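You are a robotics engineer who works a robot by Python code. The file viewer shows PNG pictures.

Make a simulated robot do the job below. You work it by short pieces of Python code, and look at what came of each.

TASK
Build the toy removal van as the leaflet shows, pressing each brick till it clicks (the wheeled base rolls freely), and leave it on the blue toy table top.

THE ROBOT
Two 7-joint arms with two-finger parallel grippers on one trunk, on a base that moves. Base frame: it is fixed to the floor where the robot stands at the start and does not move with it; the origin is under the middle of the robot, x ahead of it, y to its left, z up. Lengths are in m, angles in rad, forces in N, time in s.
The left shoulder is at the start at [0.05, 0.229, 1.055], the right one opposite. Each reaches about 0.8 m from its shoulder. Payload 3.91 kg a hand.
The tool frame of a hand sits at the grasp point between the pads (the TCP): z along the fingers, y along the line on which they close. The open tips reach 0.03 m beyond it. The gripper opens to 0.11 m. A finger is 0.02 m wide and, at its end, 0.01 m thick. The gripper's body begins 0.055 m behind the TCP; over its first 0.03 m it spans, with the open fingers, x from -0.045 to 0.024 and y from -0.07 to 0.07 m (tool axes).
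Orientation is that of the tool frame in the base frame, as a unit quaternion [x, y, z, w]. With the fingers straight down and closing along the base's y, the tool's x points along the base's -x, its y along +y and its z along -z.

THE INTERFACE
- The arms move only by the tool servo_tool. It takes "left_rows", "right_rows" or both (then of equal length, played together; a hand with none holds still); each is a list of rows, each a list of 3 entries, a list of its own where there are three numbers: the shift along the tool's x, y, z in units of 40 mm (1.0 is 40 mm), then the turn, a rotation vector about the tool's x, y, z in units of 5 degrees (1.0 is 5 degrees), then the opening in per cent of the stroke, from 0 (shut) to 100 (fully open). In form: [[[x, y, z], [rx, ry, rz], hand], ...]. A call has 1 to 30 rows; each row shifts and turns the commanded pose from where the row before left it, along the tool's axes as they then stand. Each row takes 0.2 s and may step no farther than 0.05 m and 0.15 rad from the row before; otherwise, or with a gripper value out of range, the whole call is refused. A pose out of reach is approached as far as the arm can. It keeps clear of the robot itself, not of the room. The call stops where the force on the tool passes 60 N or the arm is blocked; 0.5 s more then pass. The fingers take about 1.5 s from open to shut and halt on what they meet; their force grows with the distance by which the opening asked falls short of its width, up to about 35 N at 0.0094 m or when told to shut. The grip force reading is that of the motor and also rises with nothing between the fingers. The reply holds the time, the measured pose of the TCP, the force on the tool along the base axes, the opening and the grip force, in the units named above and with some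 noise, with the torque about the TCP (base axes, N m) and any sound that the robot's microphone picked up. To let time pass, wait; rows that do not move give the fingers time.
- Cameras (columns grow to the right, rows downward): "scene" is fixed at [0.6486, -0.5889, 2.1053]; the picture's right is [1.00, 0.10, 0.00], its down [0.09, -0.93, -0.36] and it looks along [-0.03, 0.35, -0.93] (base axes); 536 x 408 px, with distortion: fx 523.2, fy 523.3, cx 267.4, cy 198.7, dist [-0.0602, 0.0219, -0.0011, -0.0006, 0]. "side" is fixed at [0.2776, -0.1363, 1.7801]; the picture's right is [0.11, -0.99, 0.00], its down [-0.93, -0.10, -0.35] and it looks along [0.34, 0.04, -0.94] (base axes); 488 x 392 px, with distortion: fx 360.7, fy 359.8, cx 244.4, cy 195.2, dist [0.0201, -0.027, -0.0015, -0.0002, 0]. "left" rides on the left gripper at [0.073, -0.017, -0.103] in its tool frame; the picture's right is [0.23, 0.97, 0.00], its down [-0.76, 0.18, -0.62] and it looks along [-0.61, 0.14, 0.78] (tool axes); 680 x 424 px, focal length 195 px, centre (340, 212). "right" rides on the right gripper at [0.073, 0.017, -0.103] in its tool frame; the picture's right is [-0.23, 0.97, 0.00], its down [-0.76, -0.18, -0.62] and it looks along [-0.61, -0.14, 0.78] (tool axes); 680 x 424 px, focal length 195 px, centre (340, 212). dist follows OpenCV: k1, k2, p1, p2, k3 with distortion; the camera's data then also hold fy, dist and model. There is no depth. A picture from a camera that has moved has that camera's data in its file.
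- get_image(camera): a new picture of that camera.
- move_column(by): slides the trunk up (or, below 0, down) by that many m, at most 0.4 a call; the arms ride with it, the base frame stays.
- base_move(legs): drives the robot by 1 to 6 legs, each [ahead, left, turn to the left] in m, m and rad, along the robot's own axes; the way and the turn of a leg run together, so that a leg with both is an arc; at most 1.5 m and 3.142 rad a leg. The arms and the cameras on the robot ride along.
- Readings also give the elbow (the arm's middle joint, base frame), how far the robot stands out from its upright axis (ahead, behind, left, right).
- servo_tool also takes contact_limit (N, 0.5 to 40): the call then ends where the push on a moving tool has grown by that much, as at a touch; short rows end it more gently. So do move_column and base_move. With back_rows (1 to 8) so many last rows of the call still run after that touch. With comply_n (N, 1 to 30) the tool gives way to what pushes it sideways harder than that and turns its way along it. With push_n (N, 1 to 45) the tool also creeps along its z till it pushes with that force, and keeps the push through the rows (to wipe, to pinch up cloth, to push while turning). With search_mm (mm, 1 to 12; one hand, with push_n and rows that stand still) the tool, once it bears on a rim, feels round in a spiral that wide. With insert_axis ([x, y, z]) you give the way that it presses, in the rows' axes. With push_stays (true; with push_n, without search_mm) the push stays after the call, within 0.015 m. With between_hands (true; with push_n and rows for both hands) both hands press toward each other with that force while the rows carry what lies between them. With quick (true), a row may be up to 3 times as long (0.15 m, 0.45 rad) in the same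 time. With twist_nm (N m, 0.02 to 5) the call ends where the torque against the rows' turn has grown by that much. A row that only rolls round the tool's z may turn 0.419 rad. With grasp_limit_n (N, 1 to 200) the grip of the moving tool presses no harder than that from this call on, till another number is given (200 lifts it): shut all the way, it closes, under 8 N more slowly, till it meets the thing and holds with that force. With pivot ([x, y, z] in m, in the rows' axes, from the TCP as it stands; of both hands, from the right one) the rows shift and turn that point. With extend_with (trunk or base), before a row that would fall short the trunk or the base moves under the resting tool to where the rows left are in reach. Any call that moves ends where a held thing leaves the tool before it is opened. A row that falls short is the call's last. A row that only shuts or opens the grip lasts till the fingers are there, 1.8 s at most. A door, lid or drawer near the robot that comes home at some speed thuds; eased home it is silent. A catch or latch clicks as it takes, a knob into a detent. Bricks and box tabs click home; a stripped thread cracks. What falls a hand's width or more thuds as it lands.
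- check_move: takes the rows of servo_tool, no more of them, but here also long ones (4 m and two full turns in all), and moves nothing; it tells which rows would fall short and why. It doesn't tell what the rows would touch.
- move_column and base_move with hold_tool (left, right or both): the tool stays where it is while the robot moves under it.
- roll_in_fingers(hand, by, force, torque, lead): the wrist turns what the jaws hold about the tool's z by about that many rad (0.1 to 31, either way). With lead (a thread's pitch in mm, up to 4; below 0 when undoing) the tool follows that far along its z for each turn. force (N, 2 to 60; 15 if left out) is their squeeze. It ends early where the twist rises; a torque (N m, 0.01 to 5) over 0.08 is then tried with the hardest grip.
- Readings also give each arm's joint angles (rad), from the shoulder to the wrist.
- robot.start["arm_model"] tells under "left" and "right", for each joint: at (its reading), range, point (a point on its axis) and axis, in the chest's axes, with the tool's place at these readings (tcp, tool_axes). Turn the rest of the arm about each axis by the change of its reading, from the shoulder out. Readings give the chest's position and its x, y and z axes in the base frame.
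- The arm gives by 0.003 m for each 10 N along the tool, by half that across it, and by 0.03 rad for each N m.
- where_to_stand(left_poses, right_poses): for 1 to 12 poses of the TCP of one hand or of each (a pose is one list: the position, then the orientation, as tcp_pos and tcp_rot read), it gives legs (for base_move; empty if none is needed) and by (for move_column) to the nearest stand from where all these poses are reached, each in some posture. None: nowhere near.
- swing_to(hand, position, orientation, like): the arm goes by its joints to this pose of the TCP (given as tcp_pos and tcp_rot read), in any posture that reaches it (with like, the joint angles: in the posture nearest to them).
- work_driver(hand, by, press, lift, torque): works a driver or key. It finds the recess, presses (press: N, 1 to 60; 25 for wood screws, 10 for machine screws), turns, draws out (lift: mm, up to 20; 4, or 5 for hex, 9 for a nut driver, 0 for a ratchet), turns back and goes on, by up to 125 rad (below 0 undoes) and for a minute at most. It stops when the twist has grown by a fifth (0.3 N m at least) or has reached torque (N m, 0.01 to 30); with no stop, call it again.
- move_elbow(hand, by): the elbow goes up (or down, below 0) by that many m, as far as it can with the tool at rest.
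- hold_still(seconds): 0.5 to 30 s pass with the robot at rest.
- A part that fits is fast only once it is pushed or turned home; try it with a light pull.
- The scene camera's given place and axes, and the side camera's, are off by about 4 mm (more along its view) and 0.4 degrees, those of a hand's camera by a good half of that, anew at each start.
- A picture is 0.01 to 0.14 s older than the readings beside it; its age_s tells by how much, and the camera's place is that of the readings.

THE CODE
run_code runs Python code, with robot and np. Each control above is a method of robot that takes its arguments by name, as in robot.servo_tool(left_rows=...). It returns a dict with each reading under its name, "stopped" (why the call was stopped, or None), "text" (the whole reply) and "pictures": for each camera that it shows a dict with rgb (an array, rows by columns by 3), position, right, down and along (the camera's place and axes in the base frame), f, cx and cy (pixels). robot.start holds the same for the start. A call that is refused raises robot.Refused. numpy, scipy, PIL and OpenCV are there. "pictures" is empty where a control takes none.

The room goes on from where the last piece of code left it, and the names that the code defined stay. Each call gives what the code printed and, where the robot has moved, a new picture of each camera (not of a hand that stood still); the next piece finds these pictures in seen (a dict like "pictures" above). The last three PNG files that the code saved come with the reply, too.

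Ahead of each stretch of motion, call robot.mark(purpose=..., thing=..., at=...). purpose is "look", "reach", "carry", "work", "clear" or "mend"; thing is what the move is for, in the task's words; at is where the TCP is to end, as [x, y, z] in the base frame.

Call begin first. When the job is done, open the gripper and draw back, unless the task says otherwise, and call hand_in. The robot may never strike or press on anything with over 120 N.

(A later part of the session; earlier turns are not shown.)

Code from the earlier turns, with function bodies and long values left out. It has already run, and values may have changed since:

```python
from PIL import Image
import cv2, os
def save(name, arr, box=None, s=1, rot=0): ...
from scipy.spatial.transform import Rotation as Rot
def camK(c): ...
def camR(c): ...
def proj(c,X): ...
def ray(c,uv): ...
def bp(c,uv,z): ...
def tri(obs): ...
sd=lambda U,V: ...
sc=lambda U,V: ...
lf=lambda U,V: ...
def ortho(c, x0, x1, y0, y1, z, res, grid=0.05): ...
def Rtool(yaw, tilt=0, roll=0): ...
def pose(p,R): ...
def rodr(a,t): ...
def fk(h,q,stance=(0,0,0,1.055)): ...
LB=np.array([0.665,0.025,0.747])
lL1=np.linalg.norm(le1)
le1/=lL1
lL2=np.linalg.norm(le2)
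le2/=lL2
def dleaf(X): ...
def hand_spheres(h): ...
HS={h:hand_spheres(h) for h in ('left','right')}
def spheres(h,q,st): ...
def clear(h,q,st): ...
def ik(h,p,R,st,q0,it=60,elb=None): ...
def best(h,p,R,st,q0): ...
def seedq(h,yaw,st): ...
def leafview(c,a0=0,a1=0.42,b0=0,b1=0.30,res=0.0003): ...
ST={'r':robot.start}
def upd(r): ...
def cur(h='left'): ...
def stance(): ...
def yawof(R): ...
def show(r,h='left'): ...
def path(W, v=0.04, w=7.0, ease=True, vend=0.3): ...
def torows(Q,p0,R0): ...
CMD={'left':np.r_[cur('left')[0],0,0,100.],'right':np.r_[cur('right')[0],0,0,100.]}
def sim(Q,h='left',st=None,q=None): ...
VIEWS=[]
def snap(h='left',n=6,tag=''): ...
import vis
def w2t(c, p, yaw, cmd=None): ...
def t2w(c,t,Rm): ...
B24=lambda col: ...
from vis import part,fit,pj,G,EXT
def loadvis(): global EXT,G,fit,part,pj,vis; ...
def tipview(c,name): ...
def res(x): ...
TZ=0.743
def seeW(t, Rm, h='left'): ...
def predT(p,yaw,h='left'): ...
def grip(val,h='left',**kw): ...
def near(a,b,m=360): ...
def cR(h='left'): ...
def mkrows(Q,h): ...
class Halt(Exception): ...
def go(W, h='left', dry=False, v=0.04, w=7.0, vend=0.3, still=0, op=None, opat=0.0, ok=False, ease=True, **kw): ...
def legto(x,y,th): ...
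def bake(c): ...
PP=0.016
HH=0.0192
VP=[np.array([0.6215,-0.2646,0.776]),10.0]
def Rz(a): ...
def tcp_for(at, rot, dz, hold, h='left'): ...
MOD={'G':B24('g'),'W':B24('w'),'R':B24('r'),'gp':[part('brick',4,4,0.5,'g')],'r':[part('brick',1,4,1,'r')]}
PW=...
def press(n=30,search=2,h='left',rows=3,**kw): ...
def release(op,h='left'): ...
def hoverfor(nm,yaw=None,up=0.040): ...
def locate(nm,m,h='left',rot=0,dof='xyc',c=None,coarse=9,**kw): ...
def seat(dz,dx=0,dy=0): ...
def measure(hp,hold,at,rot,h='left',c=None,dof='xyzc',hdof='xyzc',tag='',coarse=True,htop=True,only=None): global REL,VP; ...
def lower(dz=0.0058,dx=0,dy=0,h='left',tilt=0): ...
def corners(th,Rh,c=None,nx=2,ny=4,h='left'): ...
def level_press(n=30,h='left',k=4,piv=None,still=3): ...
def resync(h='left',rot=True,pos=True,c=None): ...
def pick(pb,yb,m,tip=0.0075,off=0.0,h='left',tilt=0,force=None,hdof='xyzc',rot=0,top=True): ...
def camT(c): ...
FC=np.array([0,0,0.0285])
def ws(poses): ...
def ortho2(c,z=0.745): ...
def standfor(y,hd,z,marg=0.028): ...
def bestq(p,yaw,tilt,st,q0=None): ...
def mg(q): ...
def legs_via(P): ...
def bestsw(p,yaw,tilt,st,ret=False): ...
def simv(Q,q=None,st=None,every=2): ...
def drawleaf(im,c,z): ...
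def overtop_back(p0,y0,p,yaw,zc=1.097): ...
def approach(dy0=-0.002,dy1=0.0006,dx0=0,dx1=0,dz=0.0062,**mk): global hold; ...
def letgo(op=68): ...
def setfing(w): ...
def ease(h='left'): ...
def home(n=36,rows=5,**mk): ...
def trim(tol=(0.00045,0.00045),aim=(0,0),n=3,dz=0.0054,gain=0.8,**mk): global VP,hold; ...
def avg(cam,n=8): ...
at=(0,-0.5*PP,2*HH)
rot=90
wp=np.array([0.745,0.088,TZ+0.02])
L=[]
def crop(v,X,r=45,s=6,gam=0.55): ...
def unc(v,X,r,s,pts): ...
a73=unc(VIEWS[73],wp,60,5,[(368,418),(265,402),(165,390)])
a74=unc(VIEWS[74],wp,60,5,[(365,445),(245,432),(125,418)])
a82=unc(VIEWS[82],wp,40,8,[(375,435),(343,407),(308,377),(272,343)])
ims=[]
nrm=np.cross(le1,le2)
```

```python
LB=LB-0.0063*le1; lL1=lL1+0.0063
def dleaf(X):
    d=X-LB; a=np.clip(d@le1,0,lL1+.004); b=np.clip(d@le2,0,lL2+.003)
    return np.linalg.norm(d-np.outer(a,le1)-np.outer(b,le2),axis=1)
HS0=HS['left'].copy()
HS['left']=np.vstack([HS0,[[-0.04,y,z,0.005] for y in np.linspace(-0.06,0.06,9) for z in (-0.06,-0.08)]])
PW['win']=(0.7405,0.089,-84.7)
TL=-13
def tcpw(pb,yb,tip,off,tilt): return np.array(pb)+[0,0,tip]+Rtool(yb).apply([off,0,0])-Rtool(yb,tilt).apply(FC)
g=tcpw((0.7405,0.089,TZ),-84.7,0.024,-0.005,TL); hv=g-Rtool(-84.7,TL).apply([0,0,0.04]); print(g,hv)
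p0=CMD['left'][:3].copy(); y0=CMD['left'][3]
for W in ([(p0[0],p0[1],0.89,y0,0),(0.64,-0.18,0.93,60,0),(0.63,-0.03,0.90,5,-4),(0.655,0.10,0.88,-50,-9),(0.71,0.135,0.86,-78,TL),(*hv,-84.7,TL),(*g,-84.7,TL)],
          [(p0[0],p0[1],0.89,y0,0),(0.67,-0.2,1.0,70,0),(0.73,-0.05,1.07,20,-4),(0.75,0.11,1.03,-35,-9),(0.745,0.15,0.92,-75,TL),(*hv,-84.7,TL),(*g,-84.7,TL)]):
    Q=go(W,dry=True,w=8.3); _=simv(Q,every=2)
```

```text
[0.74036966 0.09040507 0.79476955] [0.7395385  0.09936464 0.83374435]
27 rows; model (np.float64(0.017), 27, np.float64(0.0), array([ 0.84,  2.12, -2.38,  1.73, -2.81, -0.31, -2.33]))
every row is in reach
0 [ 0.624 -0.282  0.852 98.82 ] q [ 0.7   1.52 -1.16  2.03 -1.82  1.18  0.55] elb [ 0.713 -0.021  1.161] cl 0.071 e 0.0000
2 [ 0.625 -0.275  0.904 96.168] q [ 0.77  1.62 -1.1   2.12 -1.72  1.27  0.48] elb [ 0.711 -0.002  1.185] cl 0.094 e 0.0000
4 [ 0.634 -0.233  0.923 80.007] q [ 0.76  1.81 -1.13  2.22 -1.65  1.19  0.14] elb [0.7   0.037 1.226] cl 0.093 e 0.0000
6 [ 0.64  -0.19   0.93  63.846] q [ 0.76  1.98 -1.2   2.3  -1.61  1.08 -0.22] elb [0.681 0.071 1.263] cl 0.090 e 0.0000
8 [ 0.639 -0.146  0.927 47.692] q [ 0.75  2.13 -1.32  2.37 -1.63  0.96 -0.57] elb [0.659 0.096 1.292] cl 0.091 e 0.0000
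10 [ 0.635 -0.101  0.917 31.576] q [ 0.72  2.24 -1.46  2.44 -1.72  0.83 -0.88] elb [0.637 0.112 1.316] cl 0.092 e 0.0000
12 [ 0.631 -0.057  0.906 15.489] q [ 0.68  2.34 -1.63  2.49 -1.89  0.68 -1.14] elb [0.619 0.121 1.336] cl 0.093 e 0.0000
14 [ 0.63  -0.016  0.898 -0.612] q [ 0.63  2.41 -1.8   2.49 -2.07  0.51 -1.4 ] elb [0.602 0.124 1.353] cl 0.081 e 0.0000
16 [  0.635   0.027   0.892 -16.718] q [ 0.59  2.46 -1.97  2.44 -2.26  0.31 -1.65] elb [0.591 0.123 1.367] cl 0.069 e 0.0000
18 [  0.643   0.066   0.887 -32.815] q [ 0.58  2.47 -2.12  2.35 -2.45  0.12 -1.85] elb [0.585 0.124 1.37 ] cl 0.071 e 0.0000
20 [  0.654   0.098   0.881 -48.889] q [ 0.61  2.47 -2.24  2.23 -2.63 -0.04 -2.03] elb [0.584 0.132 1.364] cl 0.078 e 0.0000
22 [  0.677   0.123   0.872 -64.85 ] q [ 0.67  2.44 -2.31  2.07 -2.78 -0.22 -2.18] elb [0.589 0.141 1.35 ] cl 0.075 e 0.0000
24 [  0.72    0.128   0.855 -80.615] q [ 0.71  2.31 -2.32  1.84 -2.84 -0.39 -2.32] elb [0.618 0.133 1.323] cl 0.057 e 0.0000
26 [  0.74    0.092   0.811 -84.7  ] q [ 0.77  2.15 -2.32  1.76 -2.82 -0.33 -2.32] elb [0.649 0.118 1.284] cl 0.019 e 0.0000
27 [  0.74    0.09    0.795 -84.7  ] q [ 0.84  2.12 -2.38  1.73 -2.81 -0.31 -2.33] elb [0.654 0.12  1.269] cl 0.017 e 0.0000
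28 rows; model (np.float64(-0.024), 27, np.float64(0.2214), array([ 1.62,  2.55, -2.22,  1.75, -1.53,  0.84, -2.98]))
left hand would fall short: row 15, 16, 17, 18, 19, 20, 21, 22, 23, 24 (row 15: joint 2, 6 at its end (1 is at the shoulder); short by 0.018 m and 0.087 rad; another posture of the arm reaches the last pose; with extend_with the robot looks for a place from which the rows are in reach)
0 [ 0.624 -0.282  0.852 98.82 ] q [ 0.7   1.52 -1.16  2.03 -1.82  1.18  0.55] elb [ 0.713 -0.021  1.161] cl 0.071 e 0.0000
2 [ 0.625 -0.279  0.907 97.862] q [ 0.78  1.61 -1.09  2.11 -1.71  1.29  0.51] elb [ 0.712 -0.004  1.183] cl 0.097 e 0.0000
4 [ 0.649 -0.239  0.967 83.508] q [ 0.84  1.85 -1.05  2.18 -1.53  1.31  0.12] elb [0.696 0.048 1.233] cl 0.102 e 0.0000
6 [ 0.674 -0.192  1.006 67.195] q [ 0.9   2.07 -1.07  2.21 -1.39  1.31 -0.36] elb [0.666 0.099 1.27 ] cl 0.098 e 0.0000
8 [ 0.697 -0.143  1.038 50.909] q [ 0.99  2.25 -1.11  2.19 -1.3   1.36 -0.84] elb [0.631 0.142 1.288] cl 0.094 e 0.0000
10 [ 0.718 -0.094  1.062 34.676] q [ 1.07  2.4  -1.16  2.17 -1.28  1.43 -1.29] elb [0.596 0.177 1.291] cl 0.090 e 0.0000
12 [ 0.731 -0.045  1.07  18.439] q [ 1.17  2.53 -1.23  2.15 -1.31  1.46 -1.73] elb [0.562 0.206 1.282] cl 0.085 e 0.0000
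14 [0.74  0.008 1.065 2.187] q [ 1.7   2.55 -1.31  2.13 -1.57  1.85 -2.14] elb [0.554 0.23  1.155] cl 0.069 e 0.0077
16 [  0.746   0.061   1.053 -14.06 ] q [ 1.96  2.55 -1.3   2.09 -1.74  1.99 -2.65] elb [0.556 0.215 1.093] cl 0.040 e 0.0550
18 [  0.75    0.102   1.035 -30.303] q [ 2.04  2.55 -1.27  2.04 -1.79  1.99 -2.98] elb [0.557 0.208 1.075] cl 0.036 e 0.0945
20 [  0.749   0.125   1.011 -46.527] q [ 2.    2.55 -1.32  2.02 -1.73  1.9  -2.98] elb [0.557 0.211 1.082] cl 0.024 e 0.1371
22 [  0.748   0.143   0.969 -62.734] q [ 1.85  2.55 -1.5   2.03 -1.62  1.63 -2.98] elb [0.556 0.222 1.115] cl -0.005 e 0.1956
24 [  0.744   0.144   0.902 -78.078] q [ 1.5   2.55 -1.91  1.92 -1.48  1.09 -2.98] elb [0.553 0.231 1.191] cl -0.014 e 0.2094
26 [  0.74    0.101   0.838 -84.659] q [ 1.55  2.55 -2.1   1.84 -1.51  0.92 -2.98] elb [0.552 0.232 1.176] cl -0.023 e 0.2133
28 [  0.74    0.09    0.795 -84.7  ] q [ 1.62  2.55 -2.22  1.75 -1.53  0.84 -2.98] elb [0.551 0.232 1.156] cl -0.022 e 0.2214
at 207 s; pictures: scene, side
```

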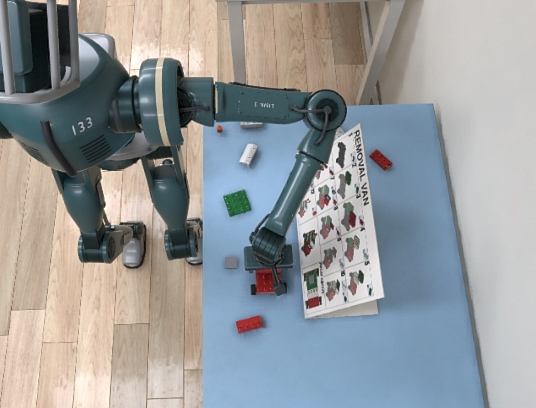

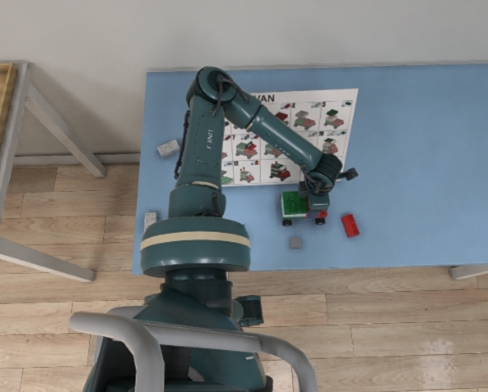

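```python
W=[(p0[0],p0[1],0.89,y0,0),(0.64,-0.18,0.92,60,0),(0.635,-0.03,0.895,5,-4),(0.658,0.10,0.88,-50,-9),(0.71,0.135,0.86,-78,TL),(*hv,-84.7,TL)]
Q=go(W+[(*g,-84.7,TL)],dry=True,w=8.3); q=np.array(ST['r']['left_joint angles'])
for x in Q: q,e=ik('left',x[:3],Rtool(x[3],x[4]),stance(),q)
pv=VP[0]+Rz(VP[1]).apply([0,-1.5*PP,HH]); gv=tcpw(pv,VP[1]-90,0.024,-0.005,TL); print(gv)
Wb=[(*g,-84.7,TL),(g[0]-0.004,g[1]+0.008,g[2]+0.03,-84.7,TL),(0.68,0.105,0.86,-84,TL),(0.625,0.03,0.875,-83,TL),(0.615,-0.12,0.905,-82,TL),(0.615,-0.22,0.92,-81,TL),(gv[0],gv[1]-0.008,0.91,-81,TL),(gv[0],gv[1]-0.01,gv[2]+0.015,-81,TL),(*gv,-81,TL)]
Qb=path([list(w)+[0] for w in Wb]); _=simv(Qb,q=q,every=1)
```

```text
27 rows; model (np.float64(0.017), 27, np.float64(0.0), array([ 0.84,  2.12, -2.38,  1.73, -2.81, -0.31, -2.33]))
every row is in reach
[ 0.62424127 -0.29404563  0.84665431]
0 [  0.74    0.09    0.795 -84.7  ] q [ 0.84  2.12 -2.38  1.73 -2.81 -0.31 -2.33] elb [0.654 0.12  1.269] cl 0.017 e 0.0000
1 [  0.739   0.096   0.814 -84.7  ] q [ 0.77  2.16 -2.32  1.77 -2.83 -0.33 -2.32] elb [0.647 0.12  1.286] cl 0.022 e 0.0000
2 [  0.721   0.102   0.841 -84.545] q [ 0.7   2.26 -2.28  1.86 -2.84 -0.33 -2.34] elb [0.631 0.124 1.314] cl 0.028 e 0.0000
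3 [  0.686   0.105   0.858 -84.088] q [ 0.68  2.36 -2.29  2.   -2.84 -0.28 -2.39] elb [0.609 0.134 1.334] cl 0.036 e 0.0000
4 [  0.654   0.088   0.867 -83.605] q [ 0.67  2.42 -2.28  2.15 -2.84 -0.19 -2.42] elb [0.594 0.139 1.347] cl 0.042 e 0.0000
5 [ 6.3300e-01  5.6000e-02  8.7100e-01 -8.3244e+01] q [ 0.65  2.43 -2.22  2.28 -2.82 -0.07 -2.4 ] elb [0.592 0.137 1.352] cl 0.032 e 0.0000
6 [ 6.2300e-01  1.9000e-02  8.7700e-01 -8.2902e+01] q [ 0.61  2.42 -2.1   2.37 -2.78  0.03 -2.35] elb [0.599 0.126 1.355] cl 0.042 e 0.0000
7 [ 6.1900e-01 -1.9000e-02  8.8500e-01 -8.2635e+01] q [ 0.54  2.38 -1.95  2.44 -2.71  0.11 -2.29] elb [0.61  0.108 1.359] cl 0.055 e 0.0000
8 [ 6.1700e-01 -5.7000e-02  8.9300e-01 -8.2414e+01] q [ 0.45  2.34 -1.75  2.49 -2.62  0.19 -2.23] elb [0.622 0.085 1.362] cl 0.066 e 0.0000
9 [  0.615  -0.095   0.901 -82.182] q [ 0.34  2.31 -1.53  2.49 -2.5   0.24 -2.18] elb [0.634 0.059 1.364] cl 0.069 e 0.0093
10 [  0.615  -0.133   0.907 -81.869] q [ 0.21  2.28 -1.28  2.49 -2.35  0.28 -2.16] elb [0.642 0.029 1.366] cl 0.081 e 0.0055
11 [  0.615  -0.172   0.915 -81.377] q [ 0.06  2.28 -1.03  2.47 -2.18  0.31 -2.16] elb [ 6.470e-01 -1.000e-03  1.369e+00] cl 0.095 e 0.0000
12 [  0.615  -0.21    0.92  -81.02 ] q [-0.08  2.28 -0.8   2.42 -2.01  0.33 -2.18] elb [ 0.65  -0.032  1.37 ] cl 0.102 e 0.0000
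13 [  0.617  -0.249   0.919 -81.   ] q [-0.22  2.27 -0.59  2.33 -1.85  0.35 -2.24] elb [ 0.654 -0.06   1.363] cl 0.106 e 0.0000
14 [  0.622  -0.287   0.915 -81.   ] q [-0.36  2.26 -0.41  2.23 -1.7   0.38 -2.32] elb [ 0.658 -0.087  1.352] cl 0.105 e 0.0000
15 [  0.624  -0.304   0.888 -81.   ] q [-0.52  2.19 -0.28  2.15 -1.8   0.41 -2.24] elb [ 0.672 -0.103  1.323] cl 0.092 e 0.0000
16 [  0.624  -0.304   0.86  -81.   ] q [-0.64  2.12 -0.2   2.11 -1.94  0.43 -2.15] elb [ 0.684 -0.109  1.295] cl 0.078 e 0.0000
17 [  0.624  -0.294   0.847 -81.   ] q [-0.66  2.06 -0.2   2.11 -2.03  0.45 -2.11] elb [ 0.691 -0.101  1.281] cl 0.070 e 0.0000
at 207 s; pictures: scene, side
```

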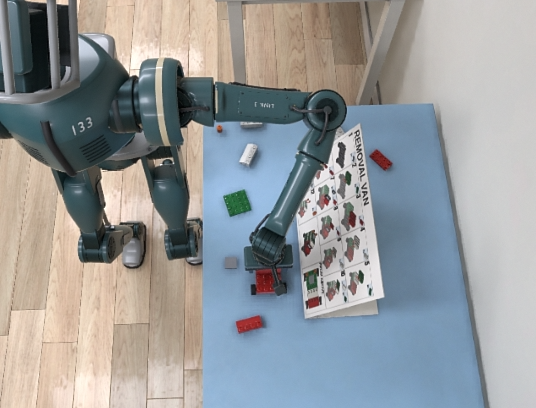

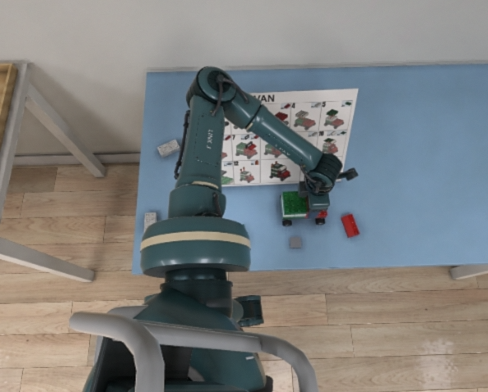

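```python
THING='black window brick'
robot.mark(purpose='reach',thing=THING,at=list(g))
r=go(W,w=8.3,op=74,opat=0.3)
print('clear',clear('left',np.array(r['left_joint angles']),stance()))
MOD['win']=[part('brick',1,4,2,'k')]
print(MOD['r'],MOD['win'])
hp=MOD['win']; pb,yb=locate('win',hp,top=True)
```

```text
t 212.8 p [0.7358 0.0999 0.8308] yaw -84.38 z [ 0.0209 -0.2255] F [-0.3, -0.1, 1.3] T [-0.01, -0.01, 0.02] w 0.0812 g 0.1 elb [0.6556, 0.095, 1.3042] q [0.567, 2.128, -2.253, 1.794, -2.484, -0.408, -2.597] stop None
   >> left joints allow a turn about the tool's z of: [0.698, -5.934]
   >> stops so far: 4, the hardest at 107 N
   err mm [-3.74  0.54 -2.94] rot [-0.1   0.07  0.32]
clear 0.026330456361742586
[{'kind': 'brick', 'nx': 1, 'ny': 4, 'h': 1, 'col': 'r', 'at': array([0., 0., 0.]), 'rot': 0}] [{'kind': 'brick', 'nx': 1, 'ny': 4, 'h': 2, 'col': 'k', 'at': array([0., 0., 0.]), 'rot': 0}]
win at [0.7469 0.0882 0.7458] yaw -85.32 e 0.68 free z [0.7467 0.0886 0.7464] gap 0.40
at 213 s; pictures: scene, left, side, a.png
```

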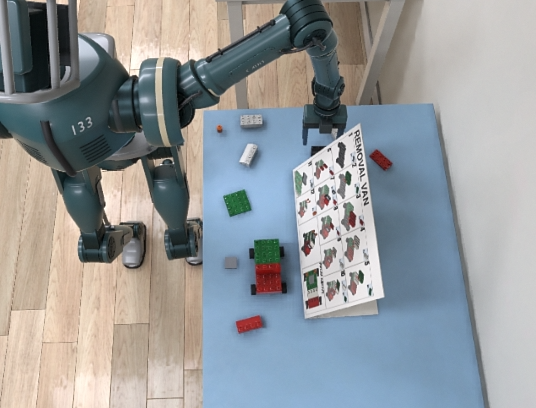

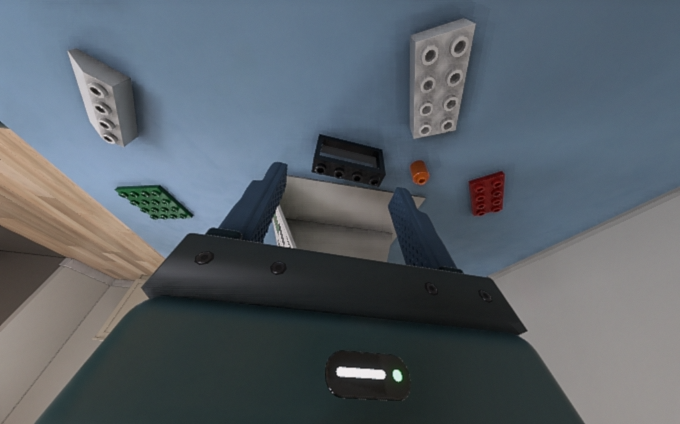

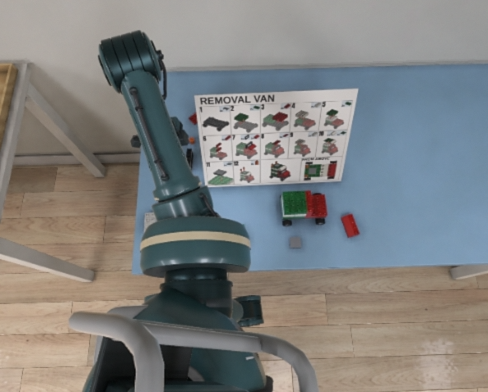

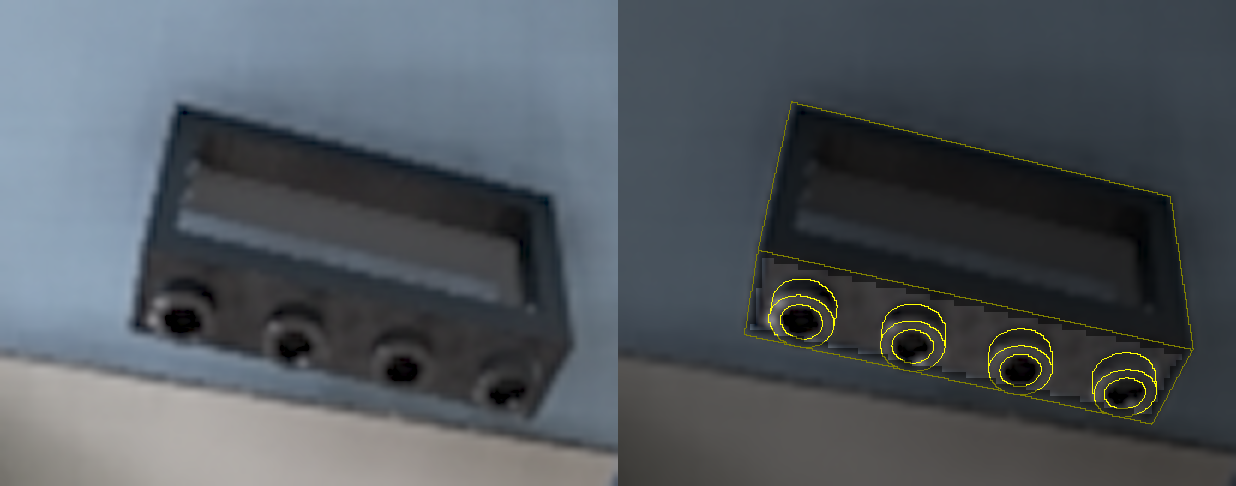

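```python
tg=tcpw(pb,yb,0.024,-0.0048,TL)
Q=go([(*tg,yb,TL)],dry=True,v=0.005,ease=False)
hold=pick(pb,yb,hp,tip=0.024,off=-0.0048,tilt=TL)
print('clear',clear('left',np.array(ST['r']['left_joint angles']),stance()))
print(seeW(*hold,'left'))
```

```text
8 rows; model (np.float64(0.016), 8, np.float64(0.0), array([ 0.66,  2.03, -2.31,  1.71, -2.45, -0.38, -2.61]))
every row is in reach
t 214.8 p [0.7446 0.0901 0.792 ] yaw -84.96 z [ 0.017  -0.2256] F [0.4, 0.6, 0.5] T [0.02, 0.02, 0.03] w 0.0812 g 0.2 elb [0.6709, 0.0889, 1.2683] q [0.681, 2.018, -2.337, 1.705, -2.429, -0.38, -2.627] stop None
   >> left joints allow a turn about the tool's z of: [0.698, -5.934]
   >> stops so far: 4, the hardest at 107 N
   err mm [-2.13  0.34 -5.52] rot [-0.09  0.16  0.35]
t 216.0 p [0.7447 0.0901 0.792 ] yaw -84.96 z [ 0.017  -0.2256] F [0.4, -0.4, -1.5] T [0.03, -0.02, 0.02] w 0.0626 g 35.2 elb [0.6709, 0.0889, 1.2683] q [0.681, 2.018, -2.337, 1.705, -2.429, -0.38, -2.627] stop None
   >> left joints allow a turn about the tool's z of: [0.698, -5.934]
   >> stops so far: 4, the hardest at 107 N
held [ 9.91 -0.24 48.57] [-85.18   0.     0.  ] e 0.62
clear 0.01730931261909683
(array([0.74659367, 0.08847092, 0.7479661 ]), array([-85.17670479,   0.        ,   0.        ]))
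at 216 s; pictures: scene, left, side, a.png
```

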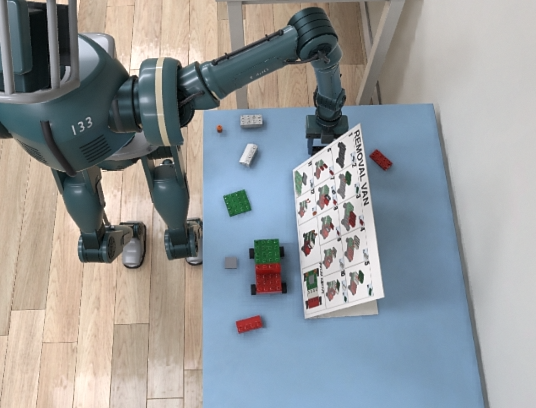

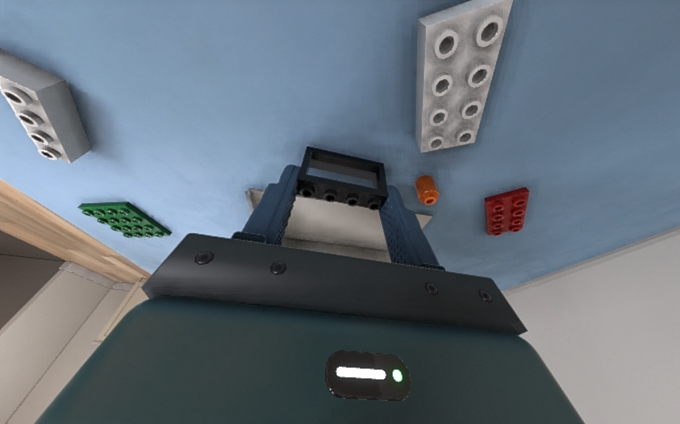

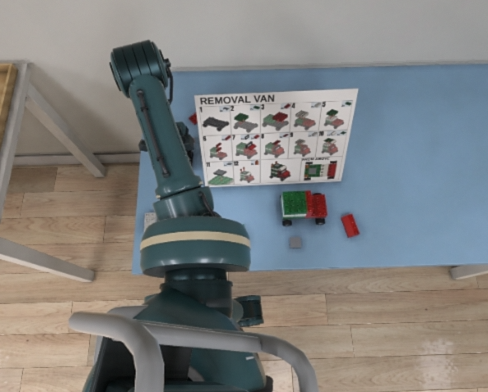

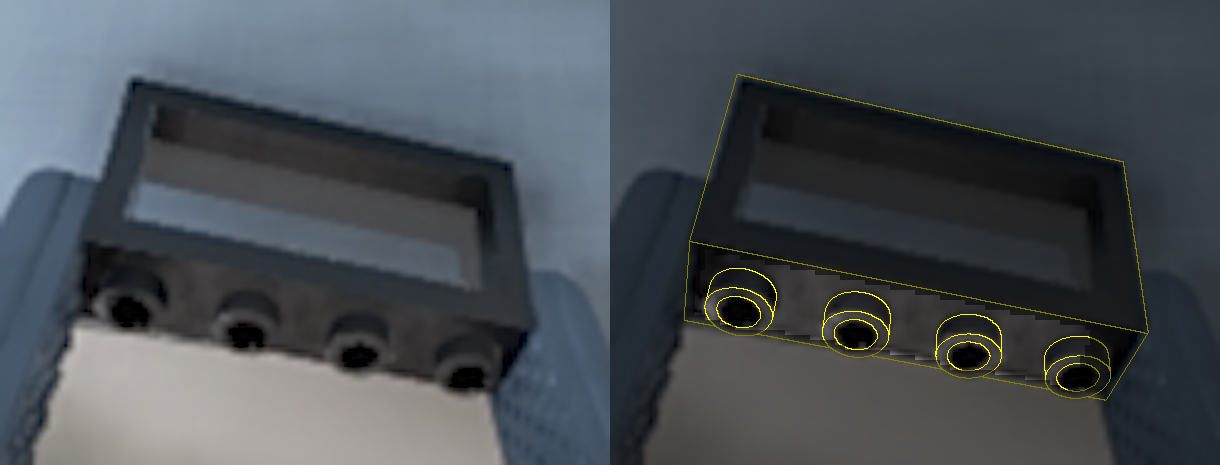

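```python
def tcp_for(at,rot,dz,hold,h='left'):
    t,R=hold; tl=CMD[h][4]; yaw_in=(Rtool(0,tl)*Rot.from_matrix(R)).as_euler('ZYX',degrees=True)[0]
    yaw=VP[1]+rot-yaw_in
    return VP[0]+Rz(VP[1]).apply(np.array(at))+[0,0,dz]-Rtool(yaw,tl).apply(t),yaw
def approach(dy0=-0.002,dy1=0.0006,dx0=0,dx1=0,dz=0.0062,**mk):
    global hold
    p1,yaw=seat(dz+0.003,dx0,dy0); p2,_=seat(dz,dx1,dy1); yaw=near(yaw,CMD['left'][3]); tl=CMD['left'][4]
    robot.mark(purpose='carry',thing=THING,at=list(p2))
    go([(*p1,yaw,tl),(*p2,yaw,tl)],v=0.003,contact_limit=4,ease=False)
    hold=measure(hp,hold,at,rot,tag=THING+' low',coarse=4,**mk)
def trim(tol=(0.00045,0.00045),aim=(0,0),n=3,dz=0.0054,gain=0.8,**mk):
    global hold,VP
    for i in range(n+1):
        e=np.array([aim[0]-REL[0],aim[1]-REL[1],dz-REL[2]])
        if abs(e[0])<tol[0] and abs(e[1])<tol[1]: return True
        if i==n: return False
        e[:2]*=gain; e[2]=e[2]*0.7 if abs(e[2])>0.0005 else 0
        p=CMD['left'][:3]+Rz(VP[1]).apply(e)
        _,yaw=seat(dz,*aim); yaw=near(yaw,CMD['left'][3])
        if abs(yaw-CMD['left'][3])<0.3: yaw=CMD['left'][3]
        robot.mark(purpose='carry',thing=THING,at=list(p))
        go([(*p,yaw,CMD['left'][4])],v=0.002,ease=False)
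        hold=measure(hp,hold,at,rot,tag=THING+' trim',coarse=3,**mk)
def winmask(t,R):
    m=np.ones((424,680),np.uint8); V=np.array([[0.008,y,z] for y,z in ((-.029,.003),(.029,.003),(.029,.034),(-.029,.034))]); V2=V*[-1,1,1]
    Vn=V if (R.T@(np.array([0.073,-0.017,-0.103])-t))[0]>0 else V2
    cv2.fillConvexPoly(m,np.round(vis.pj(Vn@R.T+t,'left')-.5).astype(np.int32),0); return m>0
c=VIEWS[-1]
for dof in ('xyzc','xyzbc','xyzabc'):
    t,Rm,e=fit(c,hp,*hold,dof,out='a.png',coarse=False,mask=winmask(*hold)); print(dof,np.round(t*1000,2),np.round(seeW(t,Rm,'left')[1],2),e,G['lastgap'])
at=(0,-1.5*PP,HH); rot=-90
p,yaw=seat(0.016,0,-0.010); p0=CMD['left'][:3].copy(); y0=CMD['left'][3]; print(p,yaw)
W=[(p0[0]-0.003,p0[1]+0.008,p0[2]+0.03,y0,TL),(0.68,0.108,0.855,-84,TL),(0.628,0.035,0.865,-83,TL),(0.628,-0.11,0.893,-82,TL),(0.625,-0.21,0.912,yaw,TL),(p[0],p[1]+0.004,0.905,yaw,TL),(p[0],p[1],p[2]+0.012,yaw,TL),(*p,yaw,TL)]
Q=go(W,dry=True); _=simv(Q)
```

```text
xyzc [11.08 -0.24 46.64] [-84.95   0.     0.  ] 0.4681607782840729 0.0009
xyzbc [11.02 -0.23 46.83] [-84.95   0.15   0.  ] 0.4692625403404236 0.0009
xyzabc [10.66 -0.1  47.56] [-84.81   0.31   0.14] 0.46475934982299805 0.0008142445538109808
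[ 0.62602468 -0.30403166  0.8604421 ] -81.38629242272188
17 rows; model (np.float64(0.016), 0, np.float64(0.0), array([ 0.49,  1.59, -0.99,  2.1 , -1.98,  0.95, -2.49]))
every row is in reach
0 [  0.747   0.09    0.798 -85.316] q [ 0.65  2.02 -2.31  1.71 -2.44 -0.38 -2.62] elb [0.672 0.087 1.271] cl 0.016 e 0.0000
2 [  0.729   0.103   0.84  -85.033] q [ 0.55  2.16 -2.24  1.83 -2.49 -0.41 -2.62] elb [0.652 0.093 1.312] cl 0.029 e 0.0000
4 [  0.659   0.097   0.859 -83.644] q [ 0.63  2.35 -2.31  2.1  -2.48 -0.24 -2.76] elb [0.612 0.126 1.341] cl 0.045 e 0.0000
6 [ 6.280e-01  3.100e-02  8.660e-01 -8.296e+01] q [ 0.68  2.4  -2.18  2.32 -2.43  0.03 -2.75] elb [0.6   0.138 1.344] cl 0.031 e 0.0000
8 [ 6.2800e-01 -4.3000e-02  8.8000e-01 -8.2411e+01] q [ 0.63  2.34 -1.89  2.42 -2.3   0.22 -2.64] elb [0.619 0.117 1.341] cl 0.048 e 0.0000
10 [  0.628  -0.117   0.894 -81.95 ] q [ 0.56  2.23 -1.56  2.45 -2.11  0.4  -2.57] elb [0.643 0.09  1.33 ] cl 0.066 e 0.0000
12 [  0.625  -0.191   0.911 -81.425] q [ 0.54  2.08 -1.24  2.41 -1.91  0.63 -2.54] elb [0.67  0.065 1.301] cl 0.086 e 0.0000
14 [  0.626  -0.266   0.91  -81.386] q [ 0.54  1.82 -1.01  2.26 -1.85  0.89 -2.52] elb [0.701 0.027 1.239] cl 0.096 e 0.0000
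16 [  0.626  -0.304   0.877 -81.386] q [ 0.51  1.62 -0.97  2.12 -1.94  0.97 -2.51] elb [ 0.712 -0.004  1.186] cl 0.084 e 0.0000
17 [  0.626  -0.304   0.86  -81.386] q [ 0.49  1.59 -0.99  2.1  -1.98  0.95 -2.49] elb [ 0.712 -0.008  1.177] cl 0.076 e 0.0000
at 216 s; pictures: scene, side, a.png
```

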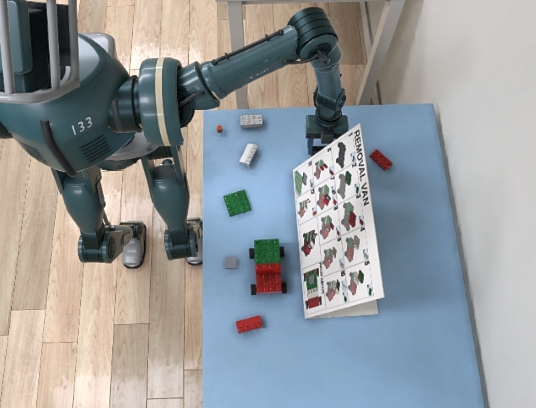

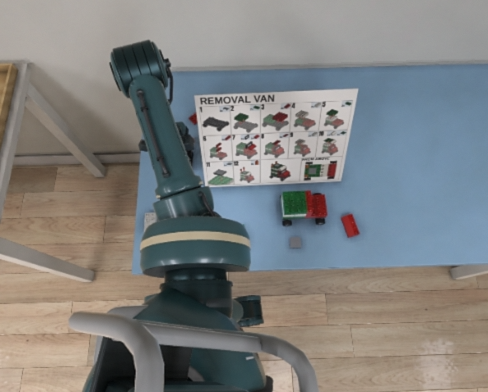

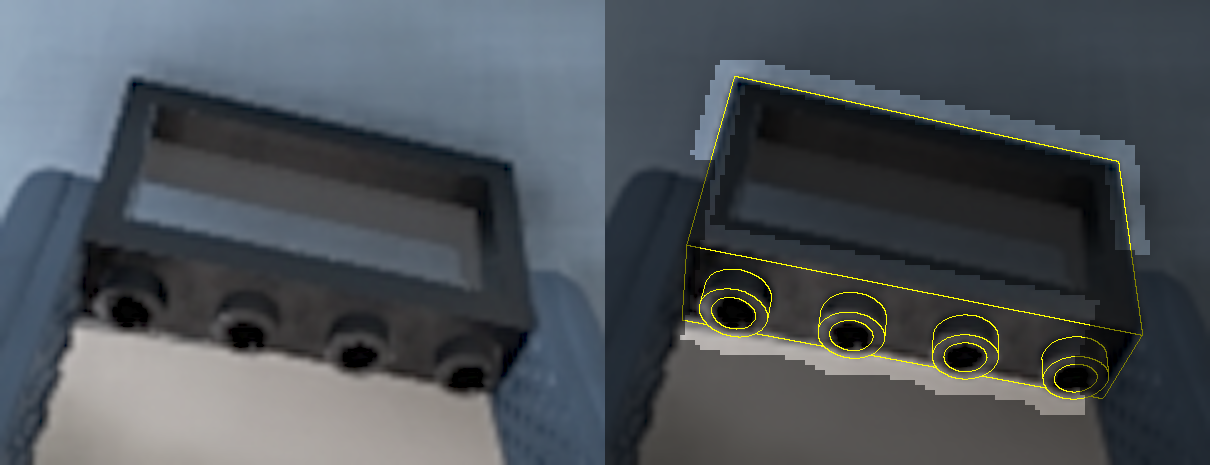

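```python
hold=(np.array([0.0101,-0.00005,0.0482]),(cR().inv()*Rz(CMD['left'][3]+0.1)).as_matrix())
robot.mark(purpose='carry',thing=THING,at=list(p))
go(W)
hold=measure(hp,hold,at,rot,tag=THING+' hover',coarse=9,hdof='')
```

```text
t 219.9 p [ 0.6265 -0.302   0.856 ] yaw -81.28 z [ 0.0326 -0.2244] F [-1.0, -0.1, -0.6] T [-0.02, -0.03, 0.0] w 0.0626 g 34.8 elb [0.7122, -0.0088, 1.1794] q [0.517, 1.593, -1.033, 2.1, -1.984, 0.93, -2.489] stop None
   >> left joints allow a turn about the tool's z of: [0.524, -5.411]
   >> stops so far: 4, the hardest at 107 N
   err mm [ 0.48  2.03 -4.44] rot [-0.12  0.09  0.11]
van [ 0.6212 -0.2736  0.7796] [8.83 0.   0.  ] moved [ 0.44 -1.92  3.87] e 0.63
held [10.1  -0.05 48.2 ] e 0.00  off its seat (van axes, mm) [ 1.000e-02 -7.770e+00  1.245e+01] angles [-0.12  0.    0.  ]
at 220 s; pictures: scene, left, side, b.png
```

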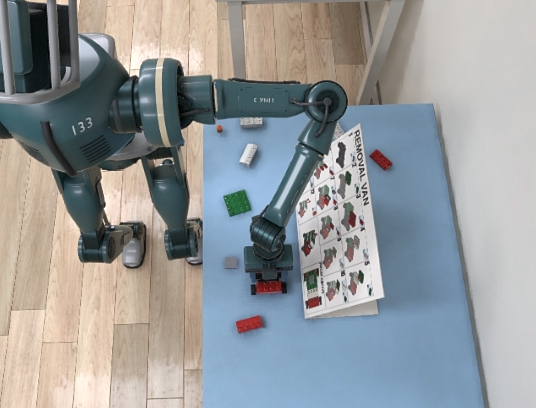

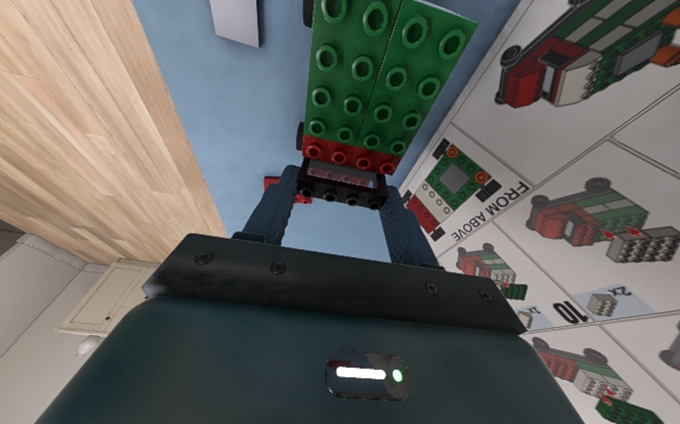

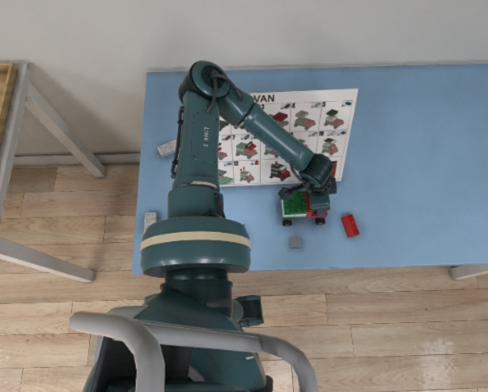

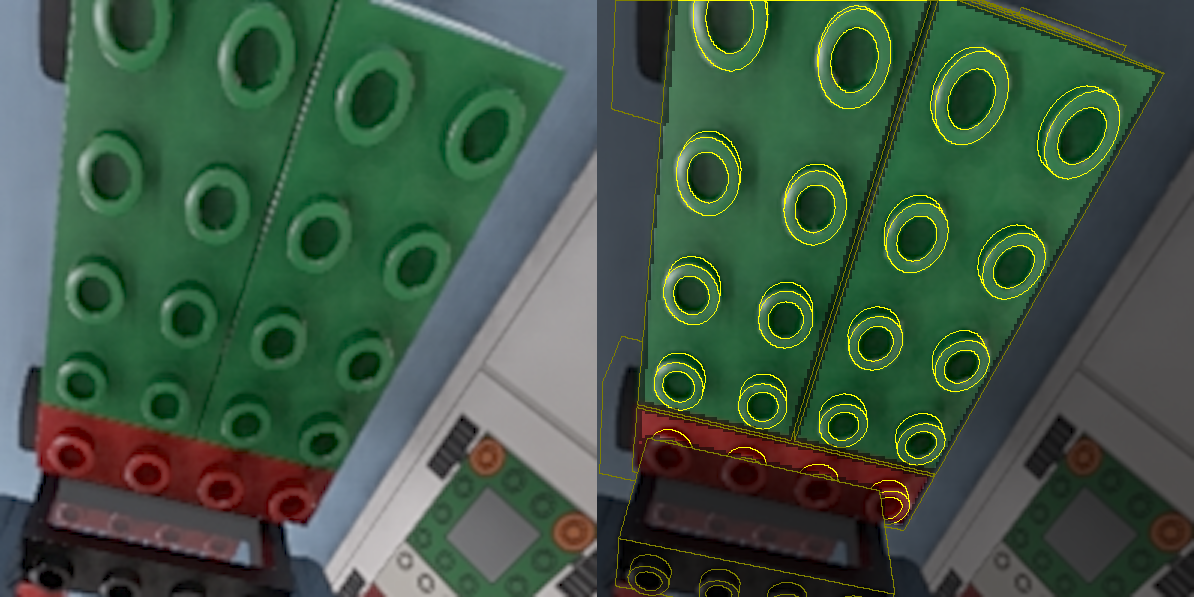

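```python
approach(-0.003,0.0008,dz=0.0064,hdof='')
print(trim(tol=(.0004,.0007),aim=(0,0.0003),n=3,hdof='',dz=0.006))
c=VIEWS[-1]; save('a.png',(255*(c['rgb']/255.)**0.6).astype(np.uint8),(270,120,420,230),8)
```

```text
t 221.0 p [ 0.6244 -0.2939  0.8517] yaw -81.28 z [ 0.0326 -0.2244] F [0.3, 0.1, -0.1] T [0.01, 0.01, 0.02] w 0.0626 g 34.6 elb [0.7138, -0.0053, 1.1808] q [0.499, 1.606, -1.051, 2.115, -2.007, 0.902, -2.466] stop None
   >> left joints allow a turn about the tool's z of: [0.524, -5.411]
   >> stops so far: 4, the hardest at 107 N
   err mm [-0.3   1.67 -2.69] rot [-0.12  0.09 -0.01]
van [ 0.6217 -0.2728  0.7789] [8.91 0.   0.  ] moved [ 0.47  0.83 -0.69] e 0.60
held [10.1  -0.05 48.2 ] e 0.00  off its seat (van axes, mm) [-0.63  0.05  7.09] angles [-0.08  0.    0.  ]
t 221.3 p [ 0.6243 -0.294   0.8517] yaw -81.28 z [ 0.0326 -0.2244] F [0.2, 0.1, -0.3] T [0.01, 0.02, -0.02] w 0.0626 g 34.6 elb [0.7138, -0.0053, 1.1808] q [0.499, 1.606, -1.051, 2.115, -2.007, 0.902, -2.466] stop None
   >> left joints allow a turn about the tool's z of: [0.524, -5.411]
   >> stops so far: 4, the hardest at 107 N
   err mm [-0.86  1.3  -1.92] rot [-0.12  0.09 -0.01]
van [ 0.6223 -0.2725  0.778 ] [8.92 0.   0.  ] moved [ 0.59  0.31 -0.87] e 0.60
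held [10.1  -0.05 48.2 ] e 0.00  off its seat (van axes, mm) [-0.75  0.03  7.2 ] angles [-0.09  0.    0.  ]
t 221.9 p [ 0.627  -0.2944  0.85  ] yaw -81.28 z [ 0.0326 -0.2244] F [-0.5, -1.6, -0.4] T [0.01, -0.01, -0.01] w 0.0626 g 34.6 elb [0.7138, -0.0053, 1.1808] q [0.497, 1.606, -1.052, 2.108, -2.007, 0.895, -2.473] stop None
   >> left joints allow a turn about the tool's z of: [0.524, -5.411]
   >> stops so far: 4, the hardest at 107 N
   err mm [ 1.27  0.59 -2.78] rot [-0.12  0.09 -0.01]
van [ 0.621  -0.2726  0.7787] [8.96 0.   0.  ] moved [-1.25 -0.11  0.76] e 0.61
held [10.1  -0.05 48.2 ] e 0.00  off its seat (van axes, mm) [1.08 0.16 5.6 ] angles [-0.13  0.    0.  ]
t 222.3 p [ 0.6255 -0.2941  0.8487] yaw -81.28 z [ 0.0326 -0.2244] F [-0.5, 0.3, -0.9] T [-0.01, -0.01, 0.01] w 0.0626 g 34.8 elb [0.7138, -0.0053, 1.1808] q [0.497, 1.606, -1.052, 2.11, -2.011, 0.897, -2.468] stop None
   >> left joints allow a turn about the tool's z of: [0.524, -5.411]
   >> stops so far: 4, the hardest at 107 N
   err mm [ 0.65  0.91 -4.08] rot [-0.12  0.09 -0.01]
van [ 0.621  -0.2725  0.7789] [8.96 0.   0.  ] moved [-0.    0.06  0.18] e 0.62
held [10.1  -0.05 48.2 ] e 0.00  off its seat (van axes, mm) [0.21 0.21 5.42] angles [-0.13  0.    0.  ]
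True
at 222 s; pictures: scene, left, side, b.png, a.png
```

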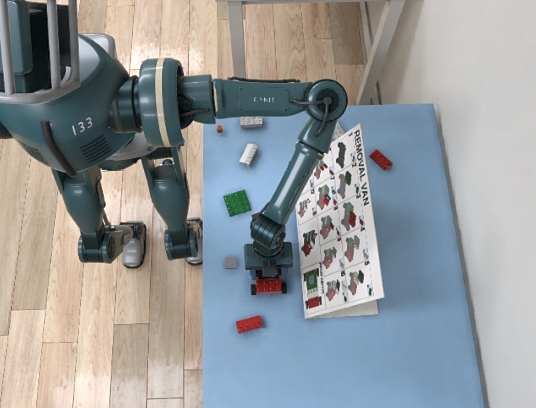

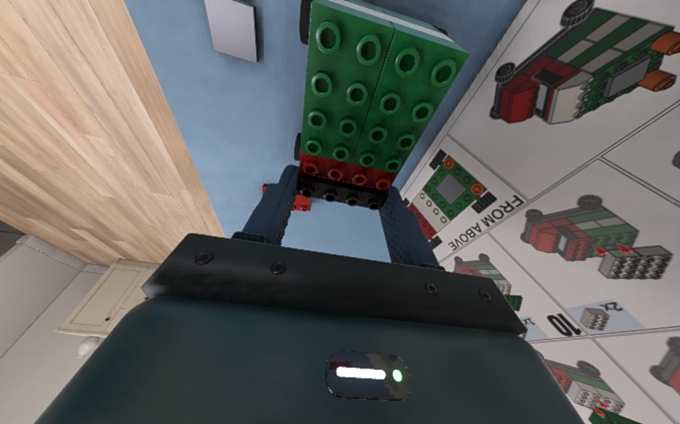

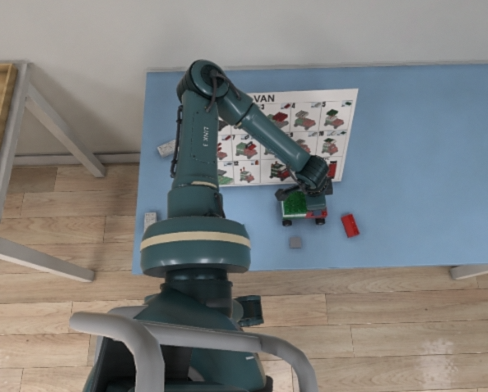

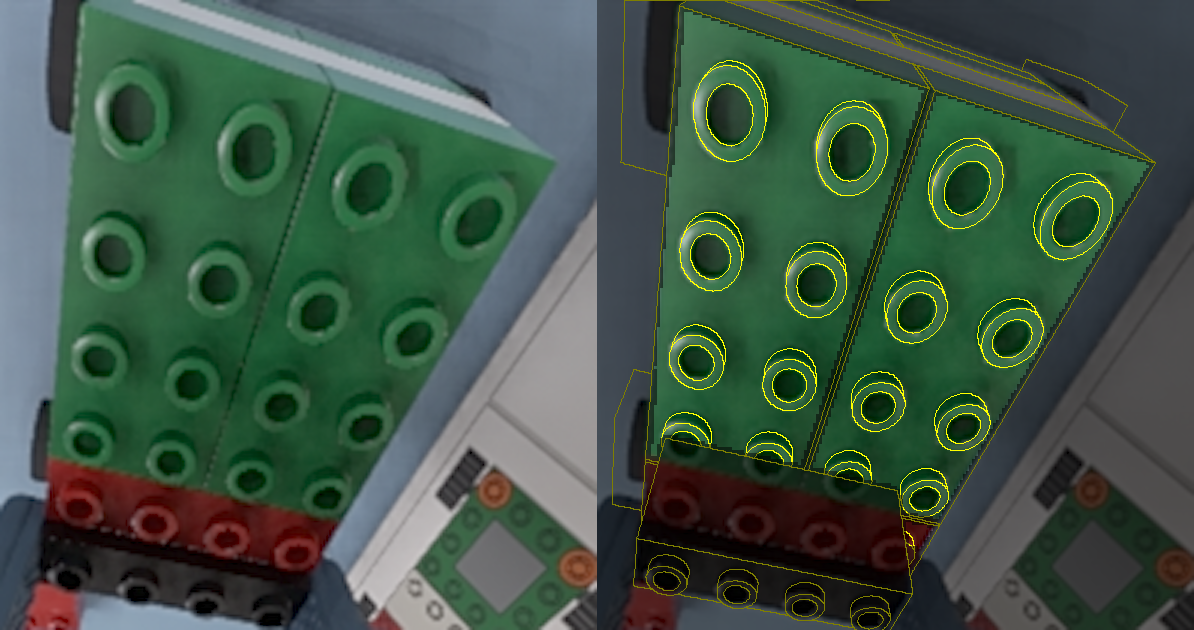

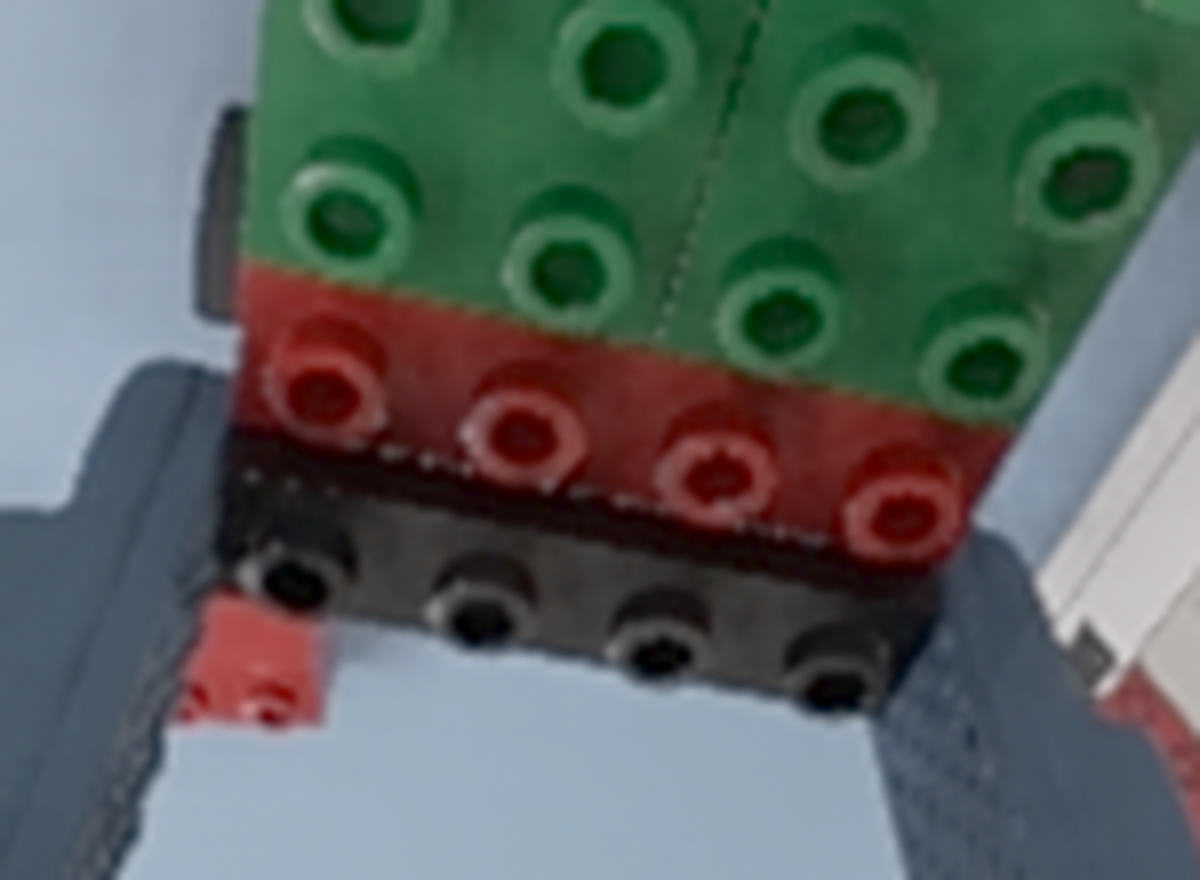

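```python
def press(n=30,search=2,h='left',rows=3,**kw):
    p0=cur(h)[0]
    if search: kw['search_mm']=search
    if abs(CMD[h][4])>1: kw['insert_axis']=[float(x) for x in cR(h).inv().apply([0,0,-1])]
    r=upd(robot.servo_tool(**{h+'_rows':[[[0,0,0],[0,0,0],float(CMD[h][5])]]*rows},push_n=n,**kw)); show(r,h)
    d=cur(h)[0]-p0; print('   moved mm',np.round(d*1000,2),r.get(h+'_mean force')); CMD[h][:3]+=d
    return r
try: ok=home(28,6,hdof='')
except robot.Refused as e: print('refused',e)
```

```text
t 223.7 p [ 0.6263 -0.2955  0.8442] yaw -81.34 z [ 0.0357 -0.2298] F [1.7, -0.1, 27.2] T [0.25, 0.15, 0.03] w 0.0626 g 35.2 elb [0.711, -0.0063, 1.1729] q [0.489, 1.588, -1.056, 2.093, -2.028, 0.887, -2.466] stop None
   >> left joints allow a turn about the tool's z of: [0.524, -5.411]
   >> heard: click
   >> stops so far: 4, the hardest at 107 N
   moved mm [ 0.8 -1.4 -4.5] [1.28, -0.06, 17.53]
van [ 0.6221 -0.2746  0.7798] [8.91 0.   0.  ] moved [ 1.07 -2.03  0.84] e 0.63
held [10.1  -0.05 48.2 ] e 0.00  off its seat (van axes, mm) [0.06 0.87 0.08] angles [-0.08  0.    0.  ]
CLICK
at 224 s; pictures: scene, left, side, b.png
```

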